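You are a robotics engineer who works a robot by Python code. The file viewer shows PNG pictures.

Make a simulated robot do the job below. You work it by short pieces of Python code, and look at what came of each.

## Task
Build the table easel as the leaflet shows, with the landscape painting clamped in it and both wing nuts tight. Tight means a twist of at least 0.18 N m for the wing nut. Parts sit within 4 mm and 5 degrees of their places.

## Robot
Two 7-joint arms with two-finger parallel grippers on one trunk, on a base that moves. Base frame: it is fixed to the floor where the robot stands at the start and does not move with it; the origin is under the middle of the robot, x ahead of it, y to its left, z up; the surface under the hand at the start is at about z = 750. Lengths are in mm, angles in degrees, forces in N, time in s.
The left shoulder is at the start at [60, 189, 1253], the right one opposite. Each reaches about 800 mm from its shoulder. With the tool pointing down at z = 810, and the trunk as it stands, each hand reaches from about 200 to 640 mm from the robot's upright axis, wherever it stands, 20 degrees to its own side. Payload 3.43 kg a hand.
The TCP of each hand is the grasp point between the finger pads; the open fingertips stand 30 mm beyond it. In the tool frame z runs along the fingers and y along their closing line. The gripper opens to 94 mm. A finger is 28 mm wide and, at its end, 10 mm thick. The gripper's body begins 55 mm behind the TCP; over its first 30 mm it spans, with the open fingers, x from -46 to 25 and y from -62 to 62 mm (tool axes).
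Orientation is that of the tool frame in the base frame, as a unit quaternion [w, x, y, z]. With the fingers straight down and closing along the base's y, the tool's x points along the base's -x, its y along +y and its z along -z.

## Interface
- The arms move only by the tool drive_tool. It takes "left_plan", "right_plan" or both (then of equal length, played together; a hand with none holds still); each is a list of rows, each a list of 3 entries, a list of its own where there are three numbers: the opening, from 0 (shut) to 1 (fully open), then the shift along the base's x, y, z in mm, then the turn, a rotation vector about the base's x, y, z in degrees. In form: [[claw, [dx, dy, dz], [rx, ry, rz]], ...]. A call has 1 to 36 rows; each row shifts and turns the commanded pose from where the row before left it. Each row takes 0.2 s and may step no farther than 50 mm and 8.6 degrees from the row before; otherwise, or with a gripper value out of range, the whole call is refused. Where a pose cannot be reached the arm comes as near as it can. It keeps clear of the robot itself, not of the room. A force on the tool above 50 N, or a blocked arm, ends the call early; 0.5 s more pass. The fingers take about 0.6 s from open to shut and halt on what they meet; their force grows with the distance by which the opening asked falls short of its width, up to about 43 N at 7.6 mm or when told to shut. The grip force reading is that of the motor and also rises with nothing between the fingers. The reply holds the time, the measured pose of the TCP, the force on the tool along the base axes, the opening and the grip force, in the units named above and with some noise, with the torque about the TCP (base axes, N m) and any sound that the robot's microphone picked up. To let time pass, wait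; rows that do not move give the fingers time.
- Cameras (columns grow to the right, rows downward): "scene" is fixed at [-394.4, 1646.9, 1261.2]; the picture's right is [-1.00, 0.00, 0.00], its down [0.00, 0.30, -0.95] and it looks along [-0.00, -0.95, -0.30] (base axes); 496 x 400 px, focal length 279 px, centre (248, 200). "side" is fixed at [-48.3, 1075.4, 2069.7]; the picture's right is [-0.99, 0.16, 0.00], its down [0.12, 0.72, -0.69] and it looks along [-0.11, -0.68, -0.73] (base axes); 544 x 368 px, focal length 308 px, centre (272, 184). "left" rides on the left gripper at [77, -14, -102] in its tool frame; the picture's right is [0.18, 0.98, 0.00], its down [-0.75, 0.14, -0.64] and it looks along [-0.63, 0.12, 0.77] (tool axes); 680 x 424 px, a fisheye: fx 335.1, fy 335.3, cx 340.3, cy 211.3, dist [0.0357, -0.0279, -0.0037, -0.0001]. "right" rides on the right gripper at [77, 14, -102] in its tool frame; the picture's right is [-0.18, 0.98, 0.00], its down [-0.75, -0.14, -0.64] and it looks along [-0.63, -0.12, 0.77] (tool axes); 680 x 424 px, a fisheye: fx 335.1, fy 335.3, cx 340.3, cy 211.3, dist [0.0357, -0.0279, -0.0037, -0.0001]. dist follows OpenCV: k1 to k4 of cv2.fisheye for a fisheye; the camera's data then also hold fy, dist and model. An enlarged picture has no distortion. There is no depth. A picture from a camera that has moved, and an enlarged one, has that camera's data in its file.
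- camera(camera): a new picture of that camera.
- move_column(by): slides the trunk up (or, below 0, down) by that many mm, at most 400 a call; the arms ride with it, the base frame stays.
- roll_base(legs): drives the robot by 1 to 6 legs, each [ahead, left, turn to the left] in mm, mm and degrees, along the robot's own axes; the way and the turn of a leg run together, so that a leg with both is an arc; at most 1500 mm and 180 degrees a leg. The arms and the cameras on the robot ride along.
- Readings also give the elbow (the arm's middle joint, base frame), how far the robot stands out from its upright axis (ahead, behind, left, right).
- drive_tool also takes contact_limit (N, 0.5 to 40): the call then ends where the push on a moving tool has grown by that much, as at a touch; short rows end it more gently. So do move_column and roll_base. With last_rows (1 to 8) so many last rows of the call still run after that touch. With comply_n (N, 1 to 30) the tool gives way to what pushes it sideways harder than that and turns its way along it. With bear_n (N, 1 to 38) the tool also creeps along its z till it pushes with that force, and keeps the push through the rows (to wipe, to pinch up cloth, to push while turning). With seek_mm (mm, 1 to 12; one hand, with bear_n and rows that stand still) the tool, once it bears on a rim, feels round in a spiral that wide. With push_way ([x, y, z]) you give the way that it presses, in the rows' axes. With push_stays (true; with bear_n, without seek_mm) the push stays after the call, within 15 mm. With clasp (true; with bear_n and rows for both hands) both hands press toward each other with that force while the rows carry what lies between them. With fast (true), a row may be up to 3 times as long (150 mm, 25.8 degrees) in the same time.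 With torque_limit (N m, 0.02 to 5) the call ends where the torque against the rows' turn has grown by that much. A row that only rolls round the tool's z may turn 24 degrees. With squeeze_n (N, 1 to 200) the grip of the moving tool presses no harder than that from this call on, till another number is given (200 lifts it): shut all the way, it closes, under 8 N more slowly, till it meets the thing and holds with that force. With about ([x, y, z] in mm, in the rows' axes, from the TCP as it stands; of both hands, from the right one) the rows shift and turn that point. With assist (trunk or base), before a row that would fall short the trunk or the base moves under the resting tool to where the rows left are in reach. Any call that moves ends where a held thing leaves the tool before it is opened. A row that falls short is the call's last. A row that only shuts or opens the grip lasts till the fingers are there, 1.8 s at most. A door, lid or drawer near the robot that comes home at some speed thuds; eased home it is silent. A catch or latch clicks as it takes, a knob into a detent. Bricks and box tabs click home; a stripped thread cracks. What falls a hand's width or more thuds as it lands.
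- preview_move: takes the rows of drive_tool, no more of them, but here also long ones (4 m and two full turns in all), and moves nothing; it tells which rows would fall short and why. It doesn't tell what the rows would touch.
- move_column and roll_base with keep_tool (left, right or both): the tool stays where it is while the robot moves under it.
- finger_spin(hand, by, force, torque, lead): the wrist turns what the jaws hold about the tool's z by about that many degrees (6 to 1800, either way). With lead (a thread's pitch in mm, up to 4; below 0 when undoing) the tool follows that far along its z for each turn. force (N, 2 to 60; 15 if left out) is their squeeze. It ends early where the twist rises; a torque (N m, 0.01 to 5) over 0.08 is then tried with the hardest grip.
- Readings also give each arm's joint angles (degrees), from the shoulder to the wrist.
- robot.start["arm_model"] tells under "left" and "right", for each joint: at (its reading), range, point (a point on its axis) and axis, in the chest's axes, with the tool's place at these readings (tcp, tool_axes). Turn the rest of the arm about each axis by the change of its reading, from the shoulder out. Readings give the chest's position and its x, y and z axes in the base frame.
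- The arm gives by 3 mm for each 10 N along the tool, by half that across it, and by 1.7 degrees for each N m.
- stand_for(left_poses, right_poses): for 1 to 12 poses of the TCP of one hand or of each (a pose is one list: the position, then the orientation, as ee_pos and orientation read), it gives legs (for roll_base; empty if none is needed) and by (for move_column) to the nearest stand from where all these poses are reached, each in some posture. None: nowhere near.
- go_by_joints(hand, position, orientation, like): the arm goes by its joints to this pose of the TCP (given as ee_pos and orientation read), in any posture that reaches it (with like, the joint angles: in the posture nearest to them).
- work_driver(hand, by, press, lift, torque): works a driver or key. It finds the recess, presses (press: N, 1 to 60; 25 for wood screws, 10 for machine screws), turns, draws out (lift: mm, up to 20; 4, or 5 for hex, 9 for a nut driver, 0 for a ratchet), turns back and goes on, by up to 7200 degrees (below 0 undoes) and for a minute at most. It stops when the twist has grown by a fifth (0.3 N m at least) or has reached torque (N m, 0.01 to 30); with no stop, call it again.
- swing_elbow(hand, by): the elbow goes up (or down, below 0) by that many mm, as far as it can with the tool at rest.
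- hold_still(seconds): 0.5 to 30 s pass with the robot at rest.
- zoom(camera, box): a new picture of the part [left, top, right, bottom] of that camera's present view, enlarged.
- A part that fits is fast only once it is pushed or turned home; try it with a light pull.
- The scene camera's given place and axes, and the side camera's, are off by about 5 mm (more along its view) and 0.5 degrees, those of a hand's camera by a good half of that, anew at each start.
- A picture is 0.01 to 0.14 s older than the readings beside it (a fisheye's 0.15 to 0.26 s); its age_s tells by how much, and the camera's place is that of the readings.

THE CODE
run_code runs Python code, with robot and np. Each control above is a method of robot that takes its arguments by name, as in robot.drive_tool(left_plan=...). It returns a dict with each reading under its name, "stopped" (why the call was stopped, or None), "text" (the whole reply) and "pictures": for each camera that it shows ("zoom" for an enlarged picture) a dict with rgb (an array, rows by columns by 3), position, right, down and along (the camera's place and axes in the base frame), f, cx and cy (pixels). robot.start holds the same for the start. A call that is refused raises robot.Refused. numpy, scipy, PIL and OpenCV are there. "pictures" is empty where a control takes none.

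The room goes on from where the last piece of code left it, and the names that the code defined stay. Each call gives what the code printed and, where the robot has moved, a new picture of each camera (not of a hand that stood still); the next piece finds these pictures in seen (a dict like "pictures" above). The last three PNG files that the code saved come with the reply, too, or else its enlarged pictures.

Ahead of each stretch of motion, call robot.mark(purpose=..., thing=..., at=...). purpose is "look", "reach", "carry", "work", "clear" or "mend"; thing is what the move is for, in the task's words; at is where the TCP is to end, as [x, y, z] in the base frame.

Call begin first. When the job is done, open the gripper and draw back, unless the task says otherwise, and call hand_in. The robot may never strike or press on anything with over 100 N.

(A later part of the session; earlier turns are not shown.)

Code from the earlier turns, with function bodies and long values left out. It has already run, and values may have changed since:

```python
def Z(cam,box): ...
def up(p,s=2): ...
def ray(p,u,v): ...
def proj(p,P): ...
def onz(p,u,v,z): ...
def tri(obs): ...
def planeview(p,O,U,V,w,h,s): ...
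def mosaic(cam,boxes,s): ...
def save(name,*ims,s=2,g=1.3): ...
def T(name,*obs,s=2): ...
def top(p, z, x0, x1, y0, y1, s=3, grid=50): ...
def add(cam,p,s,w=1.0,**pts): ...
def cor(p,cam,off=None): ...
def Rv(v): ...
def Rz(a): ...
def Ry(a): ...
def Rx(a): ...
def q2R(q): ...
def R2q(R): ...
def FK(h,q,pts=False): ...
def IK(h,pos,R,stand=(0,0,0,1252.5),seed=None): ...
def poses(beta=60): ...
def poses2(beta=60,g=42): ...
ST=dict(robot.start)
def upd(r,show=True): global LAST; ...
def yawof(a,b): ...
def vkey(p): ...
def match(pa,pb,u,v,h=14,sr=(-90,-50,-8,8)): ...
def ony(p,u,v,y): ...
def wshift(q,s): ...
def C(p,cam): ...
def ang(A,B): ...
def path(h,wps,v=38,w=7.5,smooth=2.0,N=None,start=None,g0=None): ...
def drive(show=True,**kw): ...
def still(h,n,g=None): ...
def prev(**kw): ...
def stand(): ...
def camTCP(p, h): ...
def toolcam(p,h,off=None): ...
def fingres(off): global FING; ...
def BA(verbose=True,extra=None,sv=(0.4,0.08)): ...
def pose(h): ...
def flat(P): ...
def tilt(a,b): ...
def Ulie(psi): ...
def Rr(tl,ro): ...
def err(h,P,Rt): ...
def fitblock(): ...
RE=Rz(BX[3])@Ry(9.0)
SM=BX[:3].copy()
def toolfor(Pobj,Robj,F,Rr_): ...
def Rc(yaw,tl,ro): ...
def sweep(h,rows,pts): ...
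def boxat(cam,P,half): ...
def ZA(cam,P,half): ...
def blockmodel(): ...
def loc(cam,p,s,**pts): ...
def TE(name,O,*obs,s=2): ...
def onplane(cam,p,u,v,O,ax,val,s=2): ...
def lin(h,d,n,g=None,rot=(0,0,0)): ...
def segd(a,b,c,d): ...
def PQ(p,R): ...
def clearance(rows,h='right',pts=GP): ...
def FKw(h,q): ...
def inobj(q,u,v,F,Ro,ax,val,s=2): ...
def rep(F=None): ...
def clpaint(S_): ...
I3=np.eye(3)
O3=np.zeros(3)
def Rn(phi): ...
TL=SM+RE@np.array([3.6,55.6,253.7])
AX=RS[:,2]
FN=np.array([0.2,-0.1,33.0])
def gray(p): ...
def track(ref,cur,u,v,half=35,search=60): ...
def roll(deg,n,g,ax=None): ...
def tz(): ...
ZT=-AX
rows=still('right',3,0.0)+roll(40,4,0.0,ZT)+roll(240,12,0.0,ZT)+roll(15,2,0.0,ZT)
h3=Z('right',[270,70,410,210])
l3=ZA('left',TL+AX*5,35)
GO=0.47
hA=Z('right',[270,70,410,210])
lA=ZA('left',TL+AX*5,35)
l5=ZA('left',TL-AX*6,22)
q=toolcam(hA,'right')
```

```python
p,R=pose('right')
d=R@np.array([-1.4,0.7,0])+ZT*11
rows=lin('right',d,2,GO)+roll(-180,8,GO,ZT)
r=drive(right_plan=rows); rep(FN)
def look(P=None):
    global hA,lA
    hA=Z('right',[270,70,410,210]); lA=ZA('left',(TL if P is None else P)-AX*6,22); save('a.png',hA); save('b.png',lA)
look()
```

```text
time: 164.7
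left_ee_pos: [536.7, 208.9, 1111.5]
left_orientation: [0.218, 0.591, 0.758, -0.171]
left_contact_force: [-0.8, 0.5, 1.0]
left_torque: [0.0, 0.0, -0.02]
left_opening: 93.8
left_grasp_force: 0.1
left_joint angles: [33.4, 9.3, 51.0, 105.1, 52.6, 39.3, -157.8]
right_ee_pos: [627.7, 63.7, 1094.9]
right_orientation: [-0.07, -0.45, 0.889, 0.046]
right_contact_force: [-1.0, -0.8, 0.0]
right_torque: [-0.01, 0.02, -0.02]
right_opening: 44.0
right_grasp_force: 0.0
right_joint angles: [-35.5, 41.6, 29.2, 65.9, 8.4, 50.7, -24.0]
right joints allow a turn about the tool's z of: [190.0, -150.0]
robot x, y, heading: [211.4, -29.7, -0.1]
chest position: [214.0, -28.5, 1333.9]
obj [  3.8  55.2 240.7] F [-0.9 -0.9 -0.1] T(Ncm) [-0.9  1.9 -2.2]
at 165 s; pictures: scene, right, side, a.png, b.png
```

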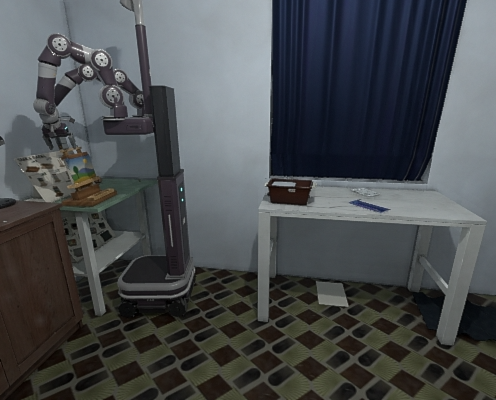

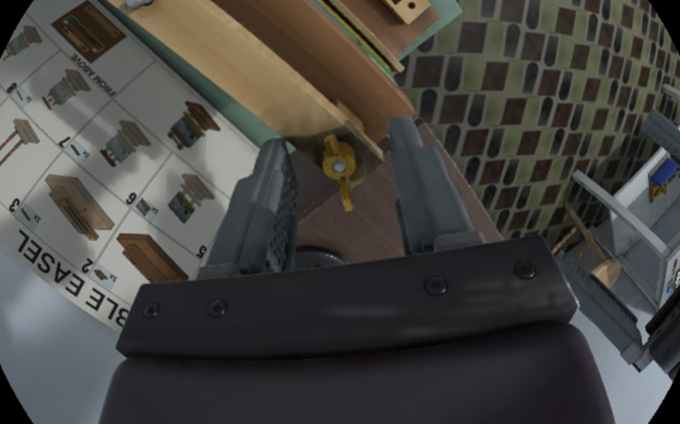

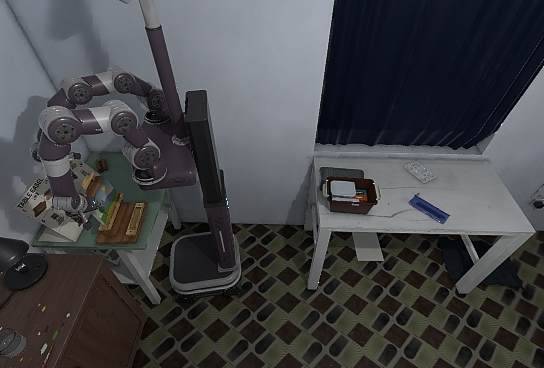

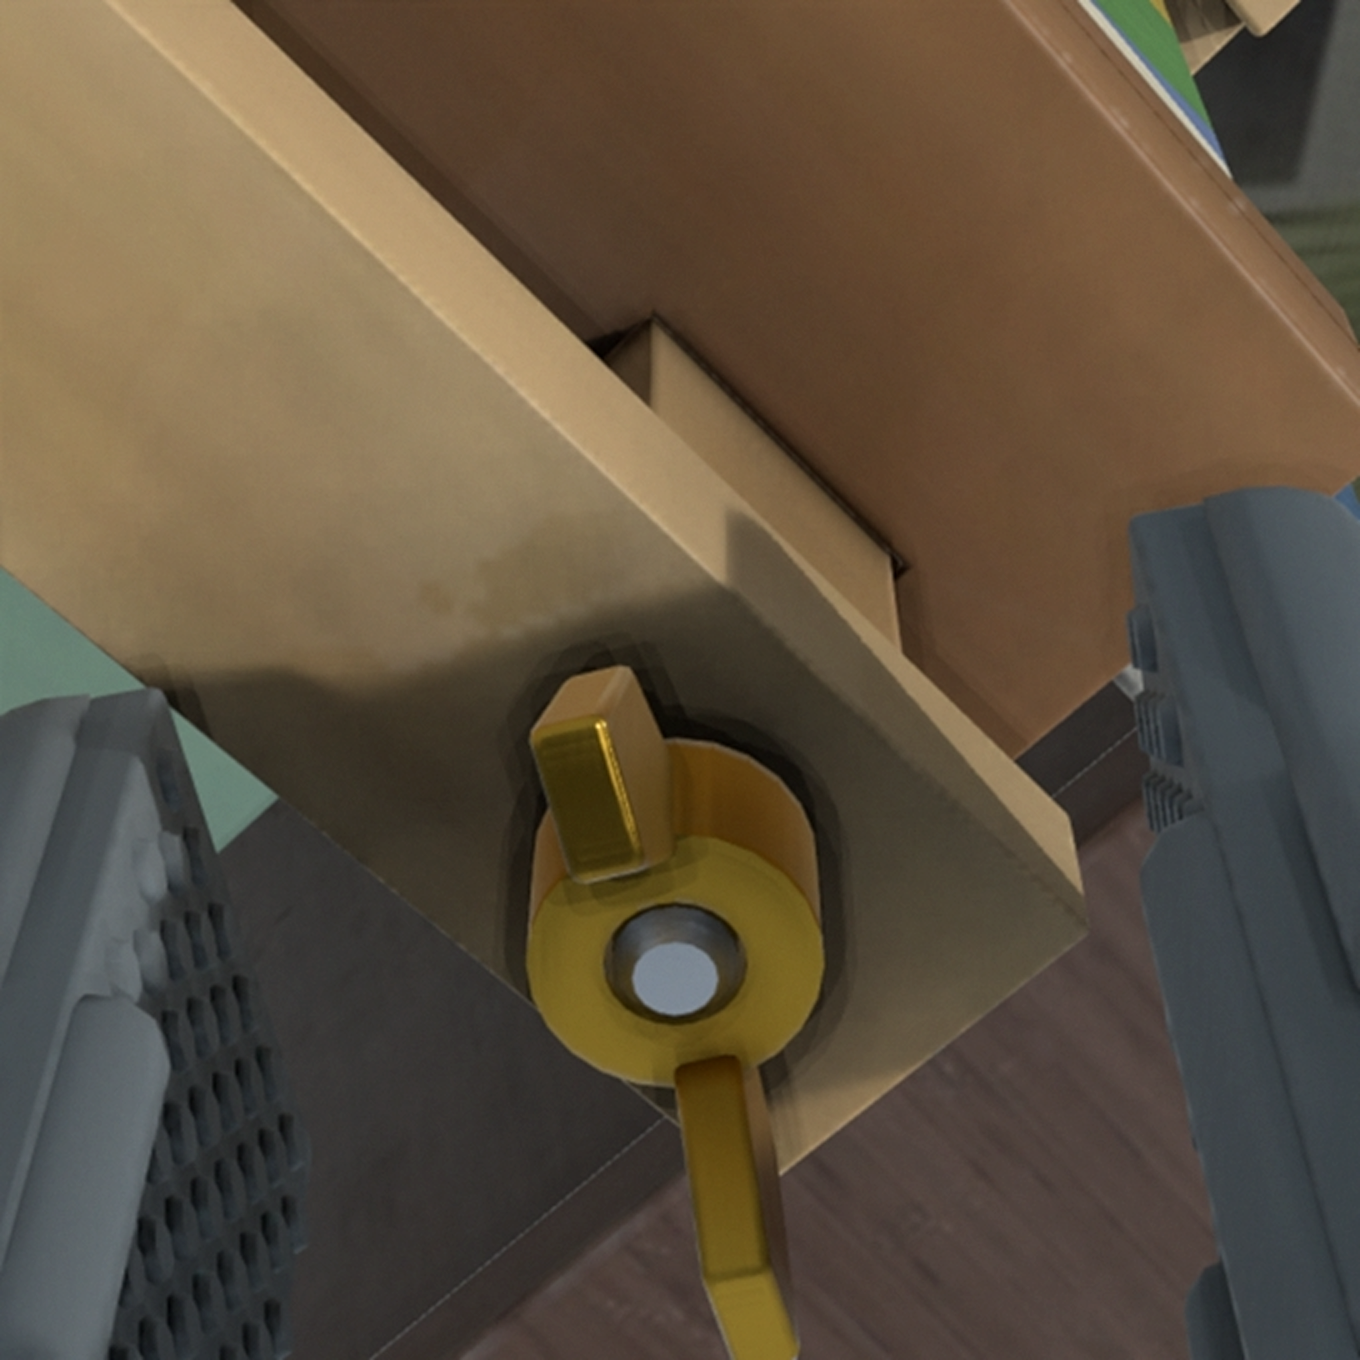

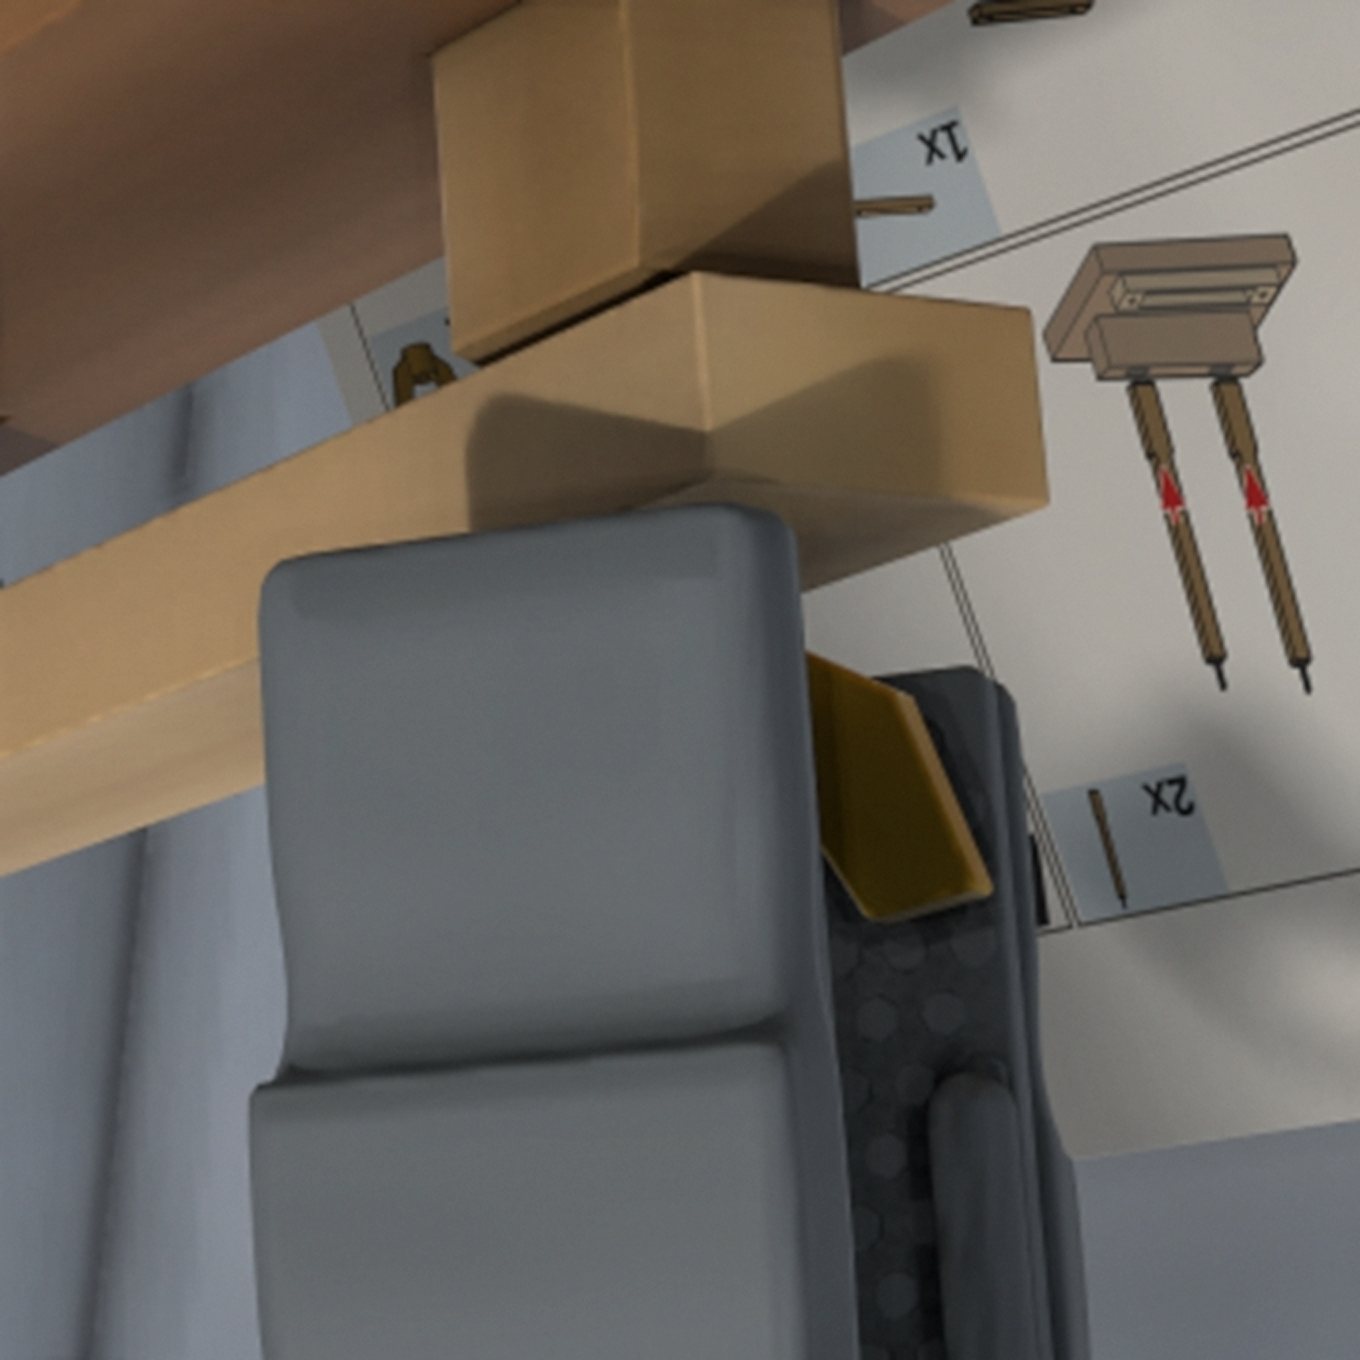

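```python
print(inobj(q,676,962,O3,I3,2,22.5).round(2))
r=drive(False,right_plan=[[0.08,[0,0,0],[0,0,0]]],squeeze_n=15); print(ST['time'],ST['right_opening'],ST['right_grasp_force'],ST['right_contact_force'])
rows=roll(15,1,0.08,ZT)+roll(150,7,0.08,ZT)+roll(15,1,0.08,ZT)
r=drive(right_plan=rows,bear_n=3,torque_limit=0.1); rep(FN); print(tz())
look()
```

```text
[-0.9 -1.  22.5]
167.6 13.0 13.2 [-0.4, 0.7, -0.6]
time: 169.9
left_ee_pos: [536.9, 208.9, 1111.5]
left_orientation: [0.218, 0.591, 0.758, -0.171]
left_contact_force: [0.5, 0.3, 0.7]
left_torque: [0.0, 0.01, -0.02]
left_opening: 93.8
left_grasp_force: 0.0
left_joint angles: [33.4, 9.3, 51.0, 105.1, 52.6, 39.3, -157.8]
right_ee_pos: [629.0, 63.1, 1094.4]
right_orientation: [-0.044, 0.891, 0.446, -0.073]
right_contact_force: [1.1, 0.8, 2.9]
right_torque: [0.09, 0.0, -0.01]
right_opening: 12.7
right_grasp_force: 13.3
right_joint angles: [-35.6, 43.8, 24.6, 69.4, 8.1, 49.8, 156.7]
right joints allow a turn about the tool's z of: [10.0, -330.0]
robot x, y, heading: [211.4, -29.7, -0.1]
chest position: [214.1, -28.5, 1333.9]
obj [  4.1  55.1 239.9] F [0.5 0.9 3. ] T(Ncm) [9.  1.  0.4]
-0.005300301886478655
at 170 s; pictures: scene, right, side, a.png, b.png
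```

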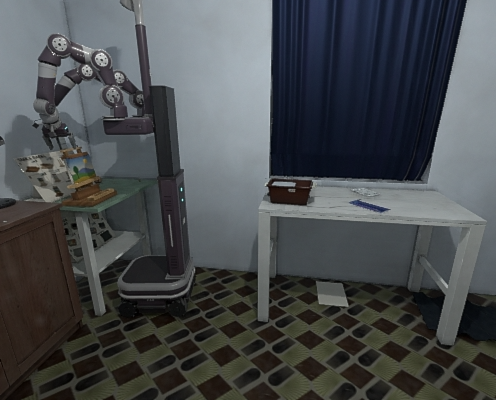

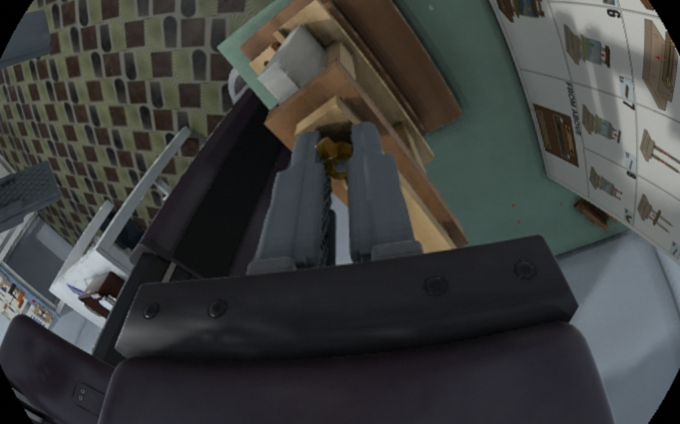

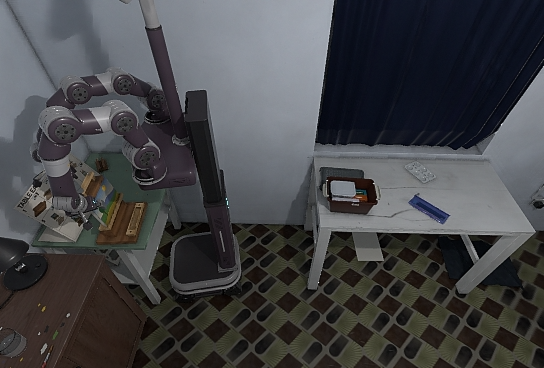

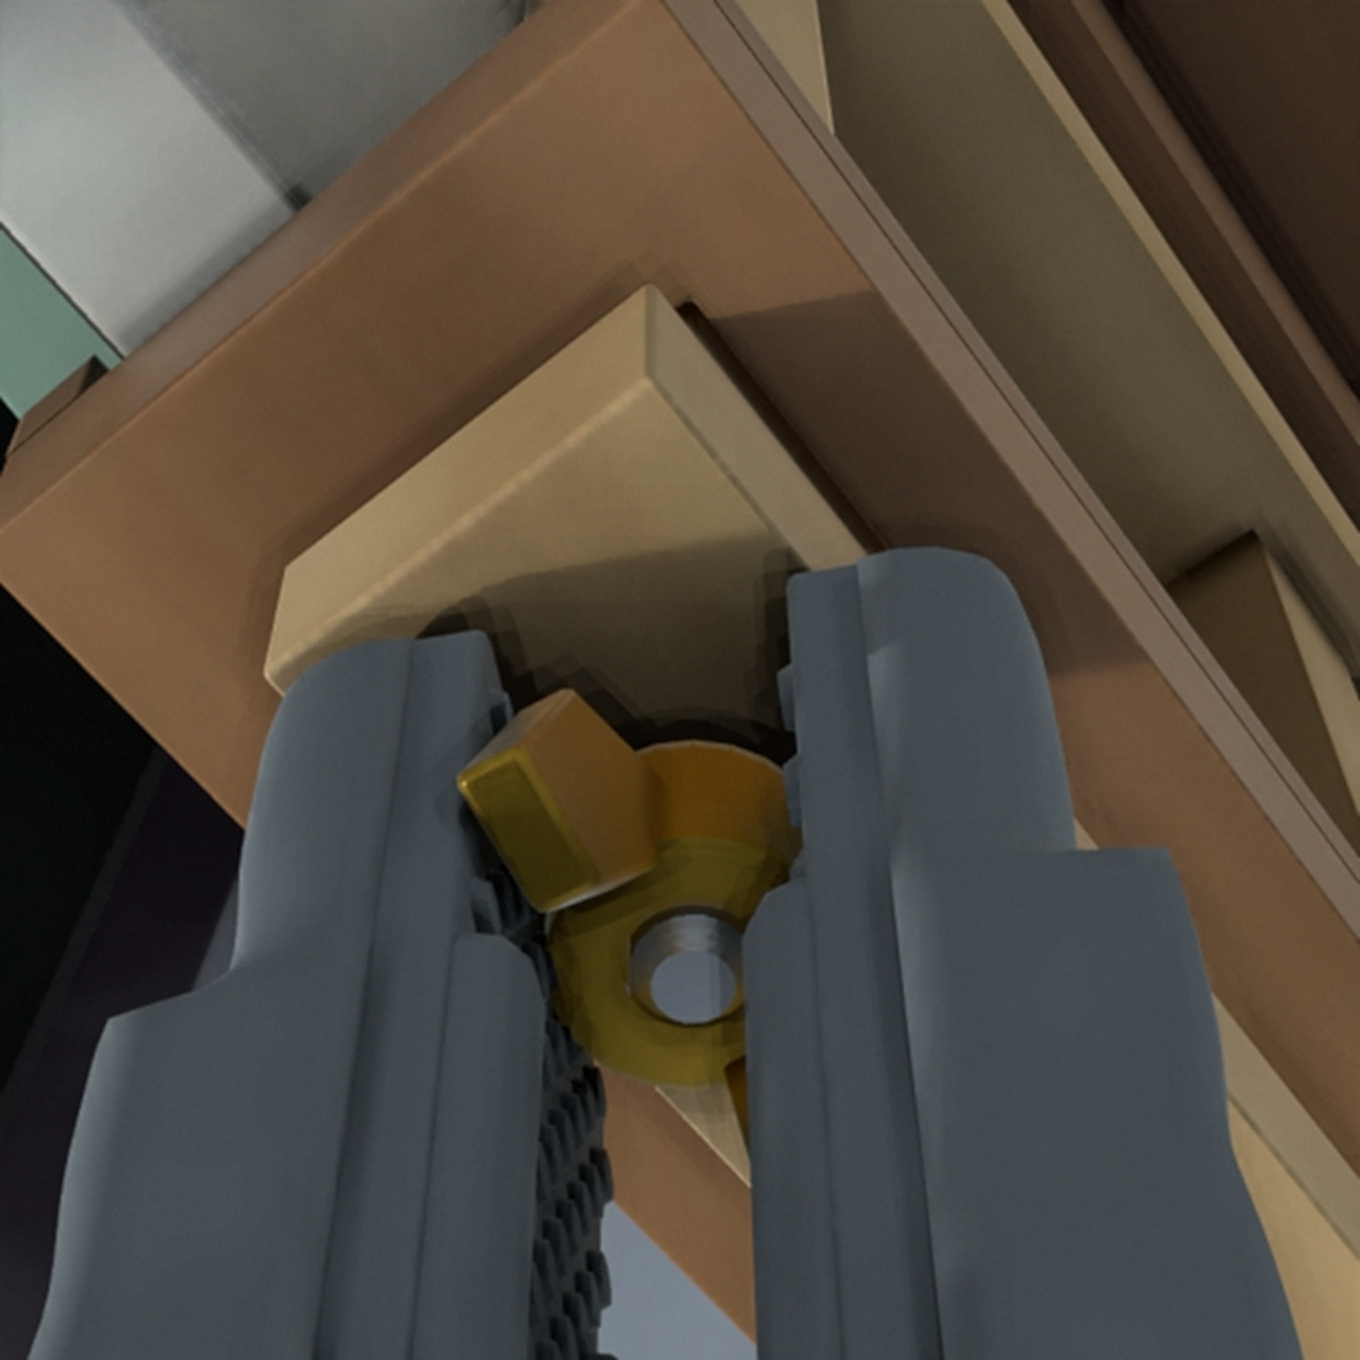

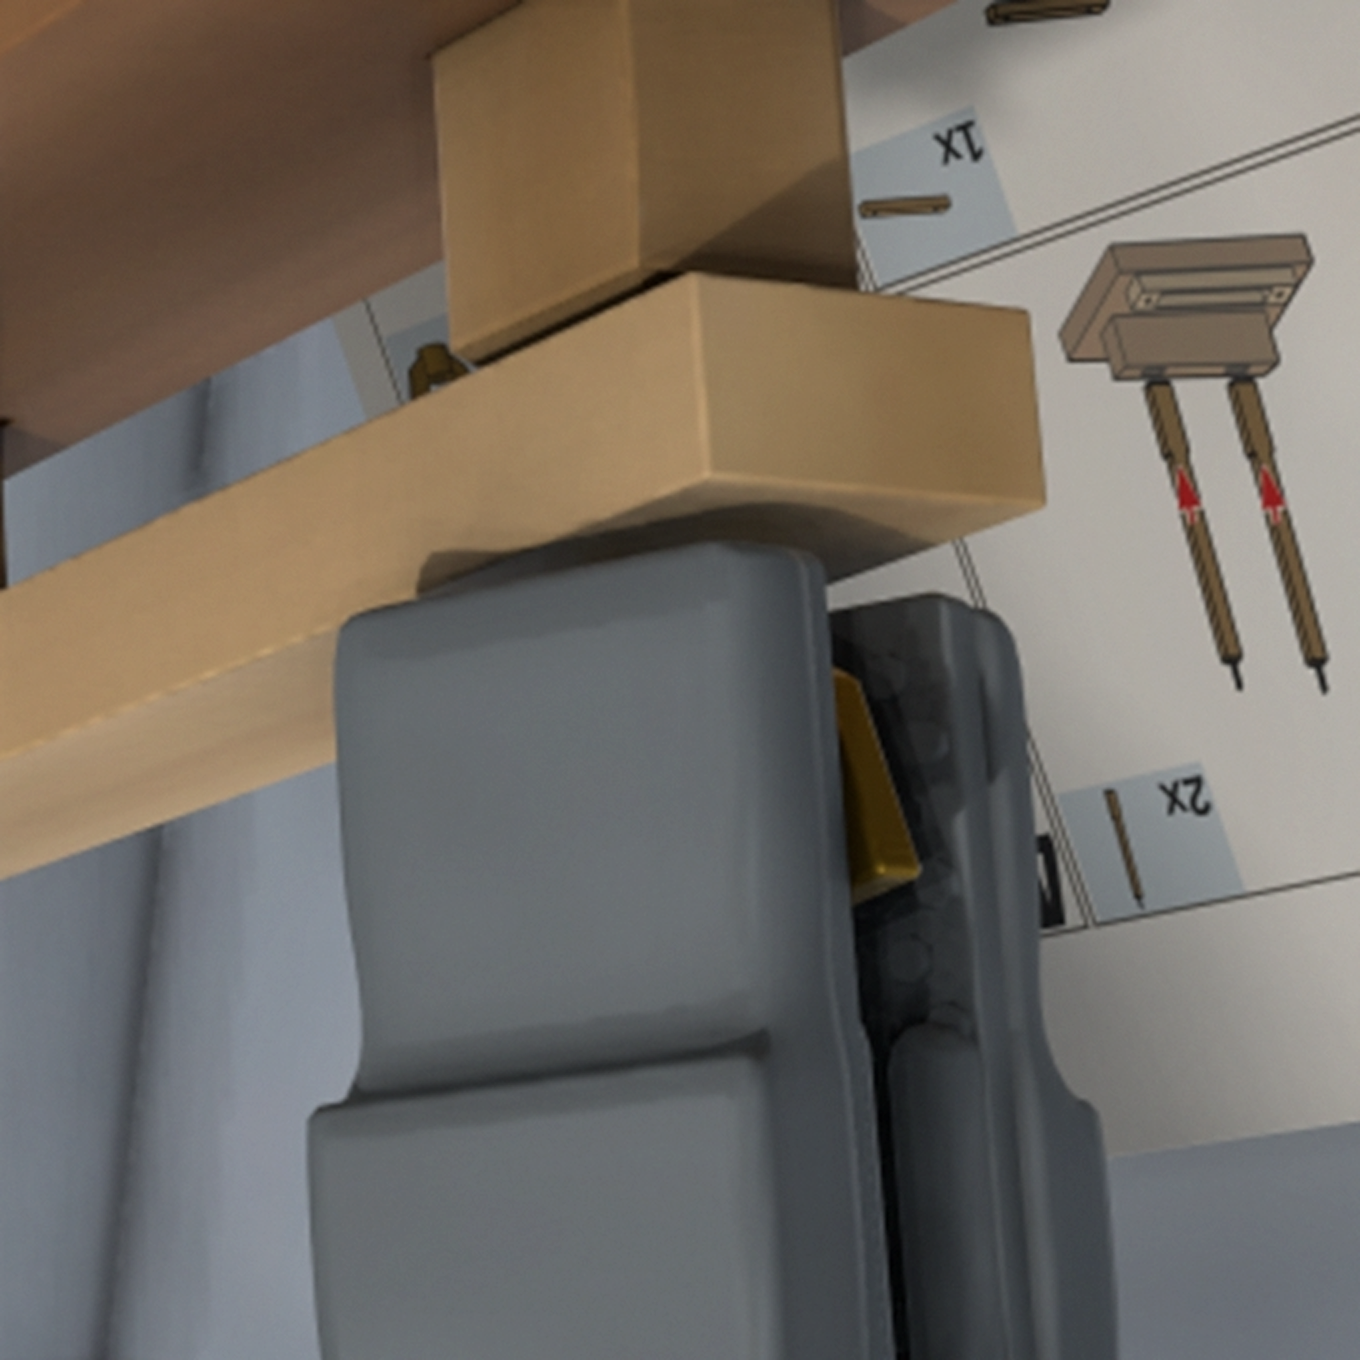

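```python
def zE():
    return float((RE.T@(np.array(ST['right_ee_pos'])-SM))[2])-33
def stroke(zt=240.8,lim=0.1,dxy=(0,0,0)):
    dz=float(np.clip(zt-zE(),-1.5,1.5))
    d=AX*dz+np.array(dxy)
    r=drive(False,right_plan=[[GO,[0,0,0],[0,0,0]]]+roll(-180,8,GO,ZT)+[[0.3,[float(a) for a in d],[0,0,0]],[0.08,[0,0,0],[0,0,0]]]); t1=ST['time']; o1=ST['right_opening']; s1=r['stopped']
    assert not s1, s1
    r=drive(False,right_plan=roll(180,8,0.08,ZT),bear_n=2.5,torque_limit=lim)
    print('t',t1,ST['time'],'open',o1,ST['right_opening'],'grip',ST['right_grasp_force'],'J7',ST['right_joint angles'][6],'z',round(zE(),1),'F',(RE.T@np.array(ST['right_contact_force'])).round(1),'Tz',round(float(np.array(ST['right_torque'])@ZT),3),r['stopped'], ST.get('sound'))
    return r
for k in range(3):
    r=stroke()
    if r['stopped']: break
look()
```

```text
t 175.0 177.1 open 12.8 12.7 grip 12.4 J7 156.2 z 239.2 F [-0.3 -0.   0.8] Tz 0.023 None None
t 181.6 183.7 open 12.8 12.7 grip 13.9 J7 156.5 z 240.3 F [1.  0.1 3. ] Tz -0.046 None None
t 188.7 190.8 open 12.8 12.7 grip 12.5 J7 156.6 z 238.7 F [ 0.2 -0.6  2.6] Tz -0.026 None None
at 191 s; pictures: scene, side, a.png, b.png
```

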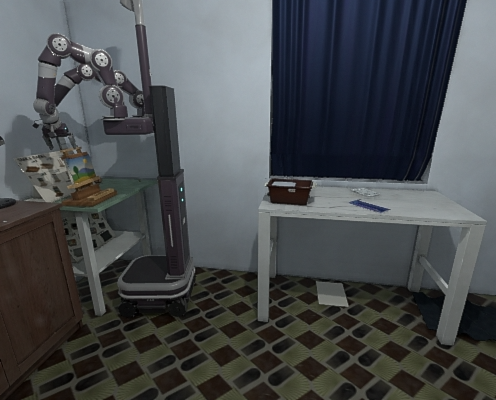

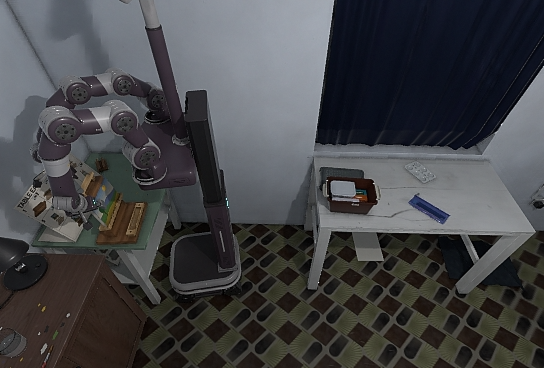

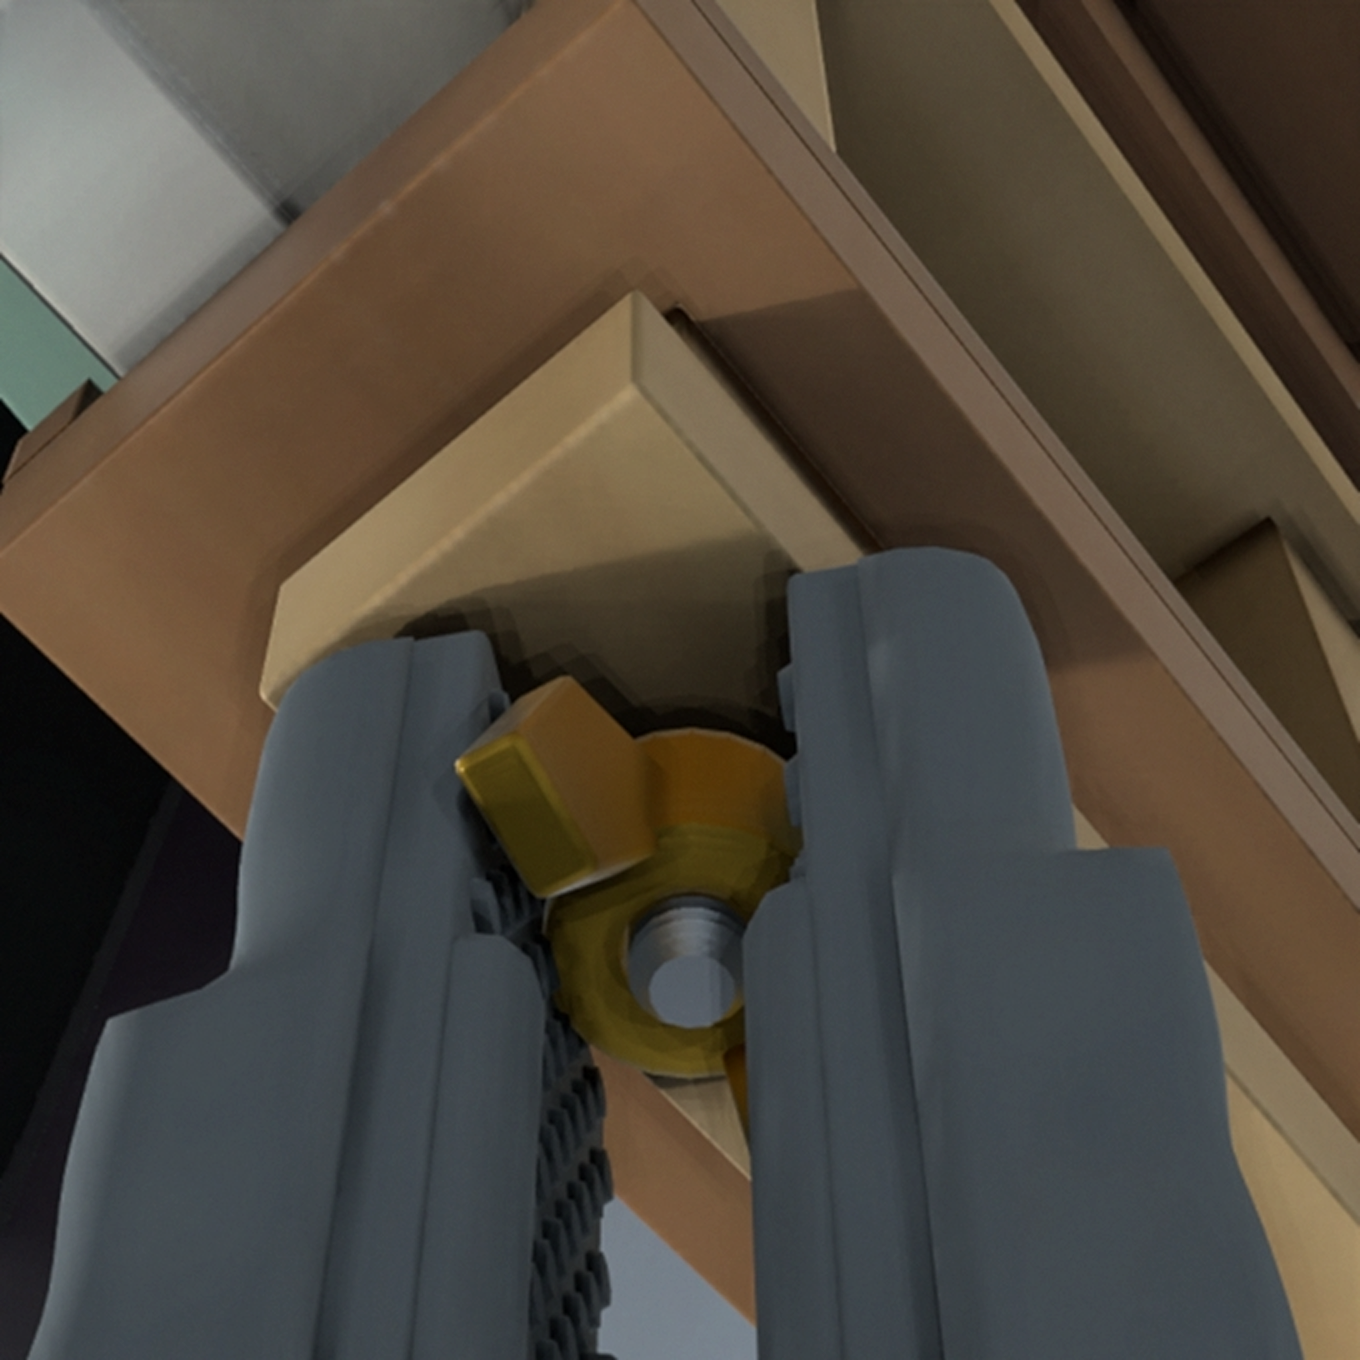

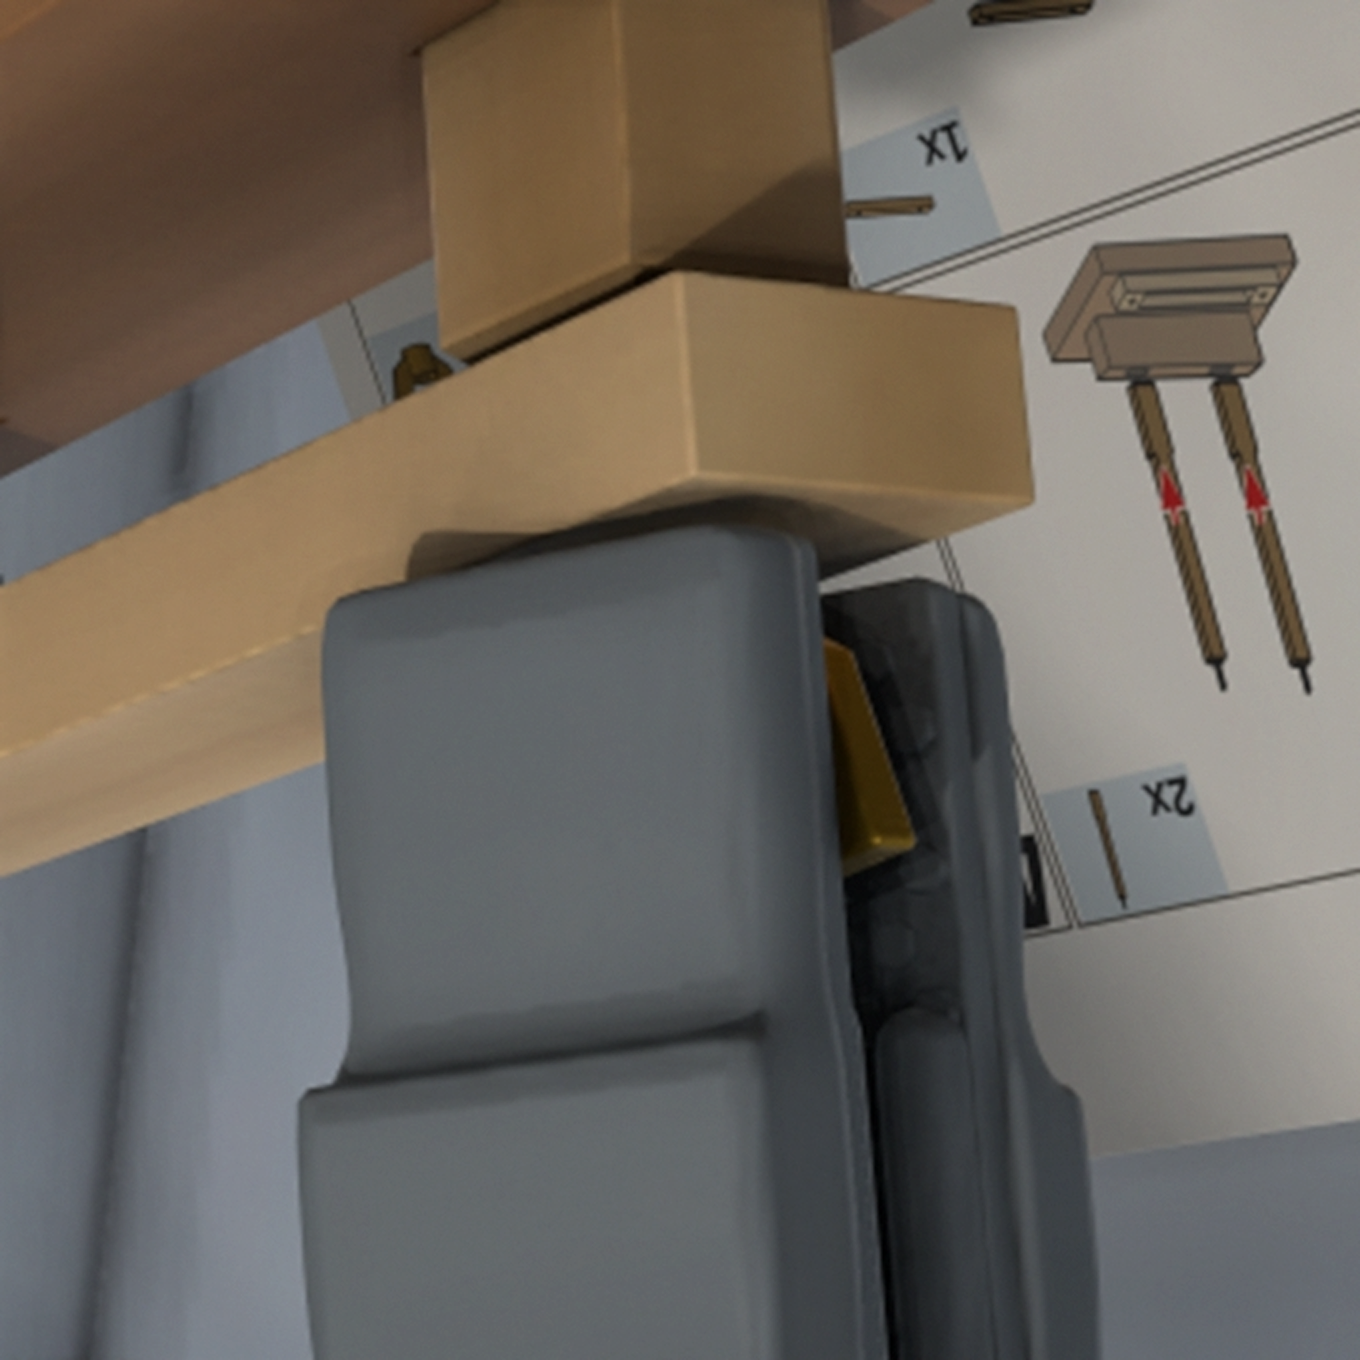

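```python
for k in range(2):
    r=stroke(zt=241.3)
    if r['stopped']: break
look()
```

```text
t 196.2 198.5 open 12.8 12.8 grip 12.4 J7 156.2 z 240.3 F [-1.3 -0.9  2.9] Tz -0.021 None None
t 203.9 206.0 open 12.8 12.7 grip 14.0 J7 156.4 z 239.7 F [-0.6  0.  -0.6] Tz -0.046 None None
at 206 s; pictures: scene, side, a.png, b.png
```

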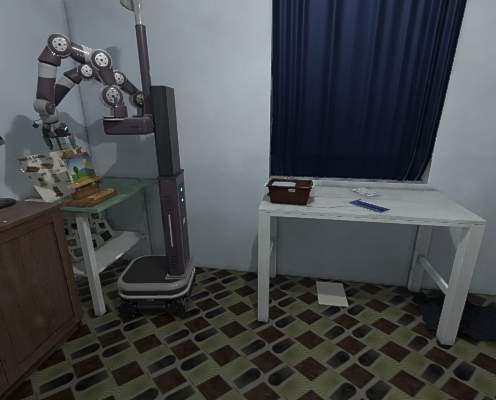

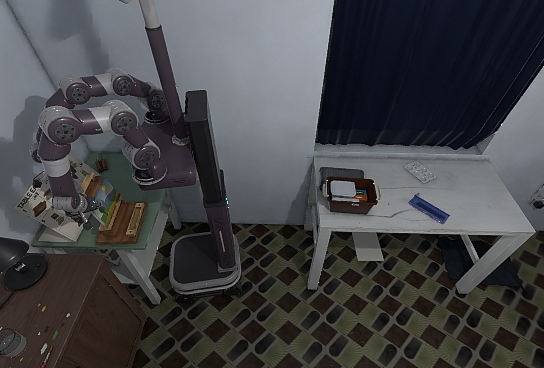

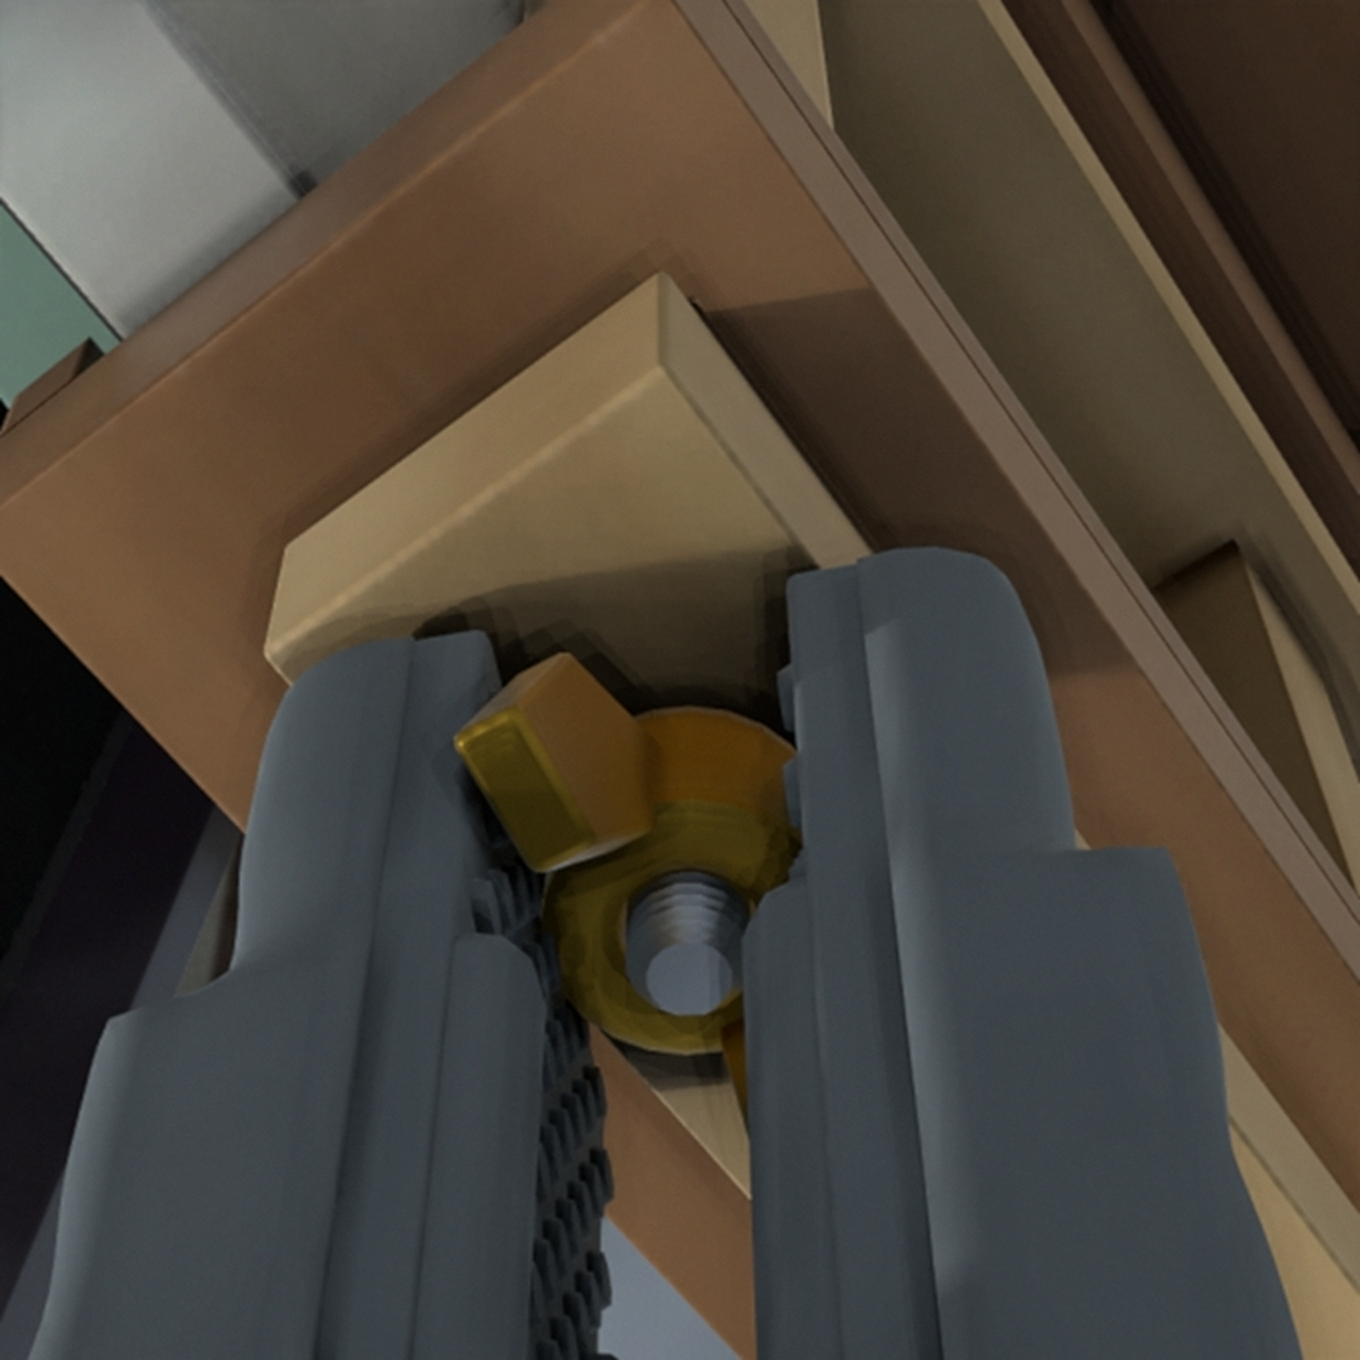

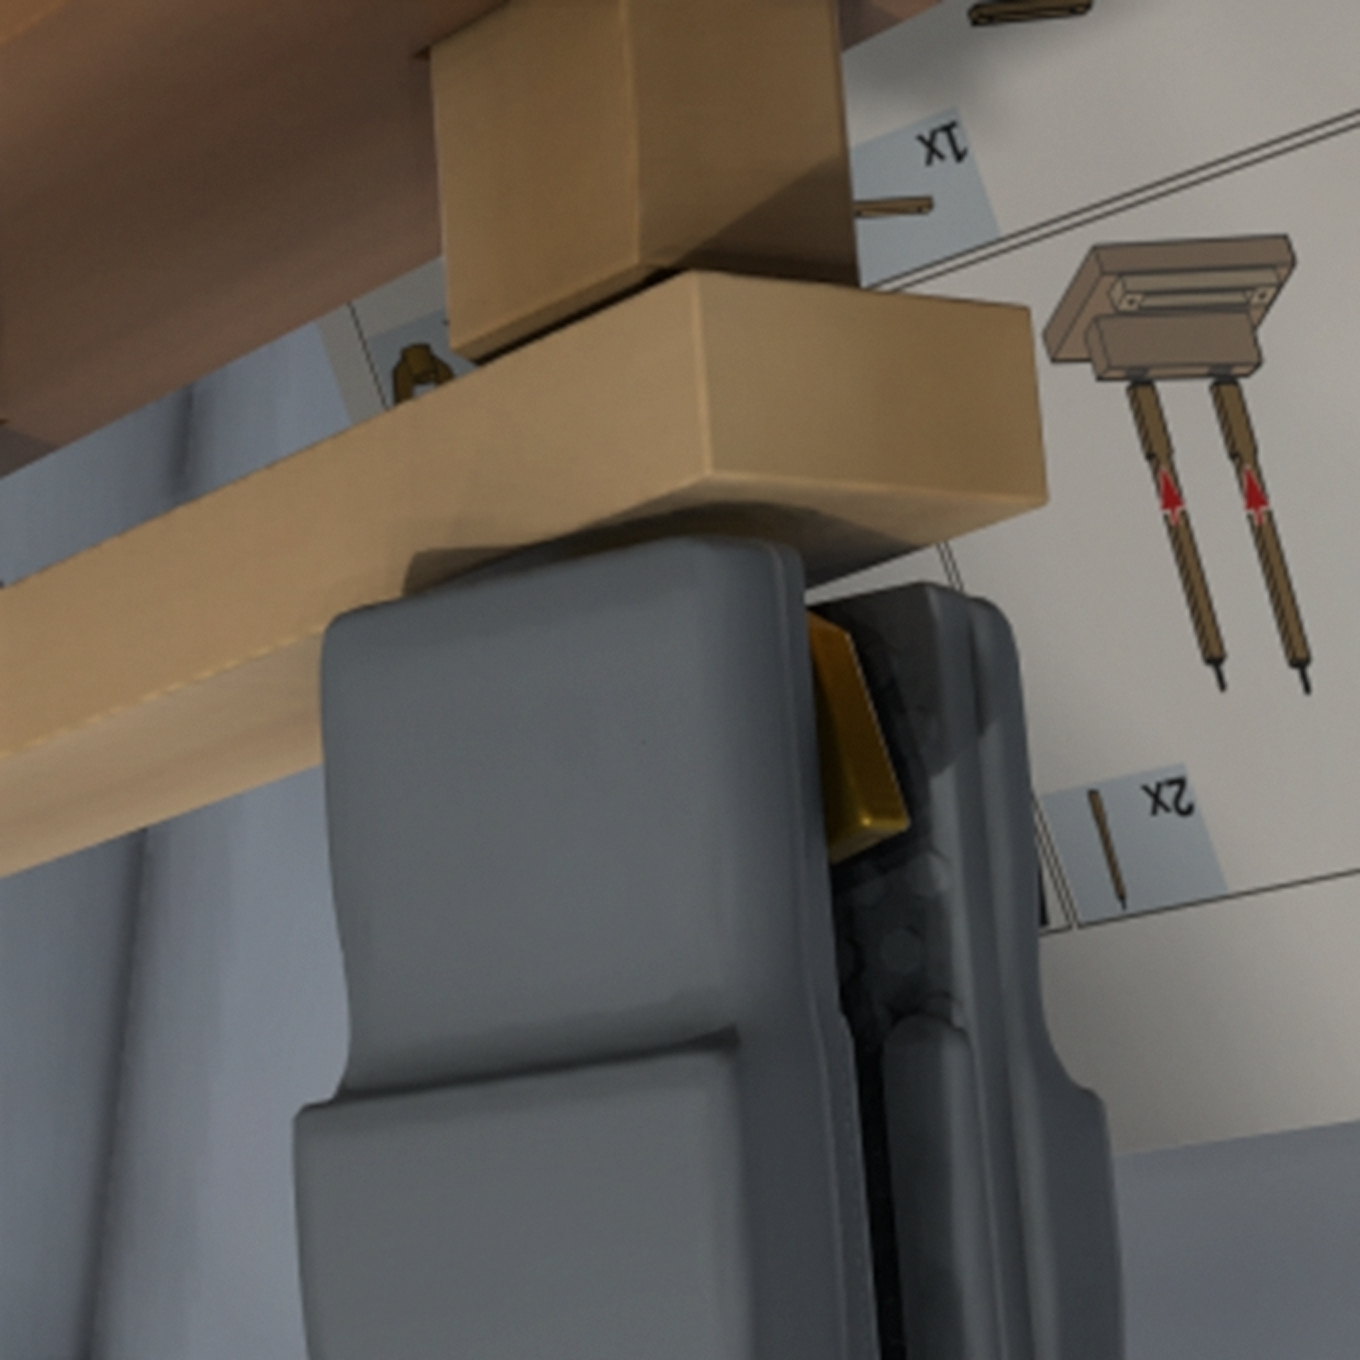

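```python
def regrip(zt=241.3,back=180,sq=None):
    dz=float(np.clip(zt-zE(),-1.5,1.5)); n=int(np.ceil(back/23))
    kw={} if sq is None else dict(squeeze_n=sq)
    r=drive(False,right_plan=[[GO,[0,0,0],[0,0,0]]]+roll(-back,n,GO,ZT)+[[0.3,[float(a) for a in AX*dz],[0,0,0]],[0.05,[0,0,0],[0,0,0]]],**kw); assert not r['stopped'],r['stopped']
def st_():
    print('t',ST['time'],'open',ST['right_opening'],'grip',ST['right_grasp_force'],'J7',ST['right_joint angles'][6],'z',round(zE(),1),'F',(RE.T@np.array(ST['right_contact_force'])).round(1),'Tz',round(float(np.array(ST['right_torque'])@ZT),3),LAST['stopped'])
regrip(sq=11); st_()
r=drive(right_plan=roll(180,20,0.05,ZT),torque_limit=0.1); st_()
look()
```

```text
t 210.6 open 12.7 grip 12.5 J7 -24.3 z 242.2 F [ 0.7  0.4 -0.2] Tz 0.009 None
time: 215.0
left_ee_pos: [536.7, 208.9, 1111.5]
left_orientation: [0.218, 0.591, 0.758, -0.171]
left_contact_force: [0.0, 0.0, 0.8]
left_torque: [-0.01, 0.0, 0.0]
left_opening: 93.8
left_grasp_force: 0.0
left_joint angles: [33.4, 9.3, 51.0, 105.1, 52.6, 39.3, -157.8]
right_ee_pos: [628.8, 64.3, 1094.9]
right_orientation: [-0.044, 0.89, 0.447, -0.073]
right_contact_force: [0.1, 0.0, -0.3]
right_torque: [0.1, 0.02, 0.02]
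right_opening: 12.7
right_grasp_force: 12.4
right_joint angles: [-35.6, 45.1, 21.7, 71.3, 8.2, 49.6, 156.4]
right joints allow a turn about the tool's z of: [10.0, -330.0]
robot x, y, heading: [211.4, -29.7, -0.1]
chest position: [213.9, -28.5, 1333.9]
t 215.0 open 12.7 grip 12.4 J7 156.4 z 241.3 F [ 0.1  0.  -0.3] Tz -0.036 None
at 215 s; pictures: scene, side, a.png, b.png
```

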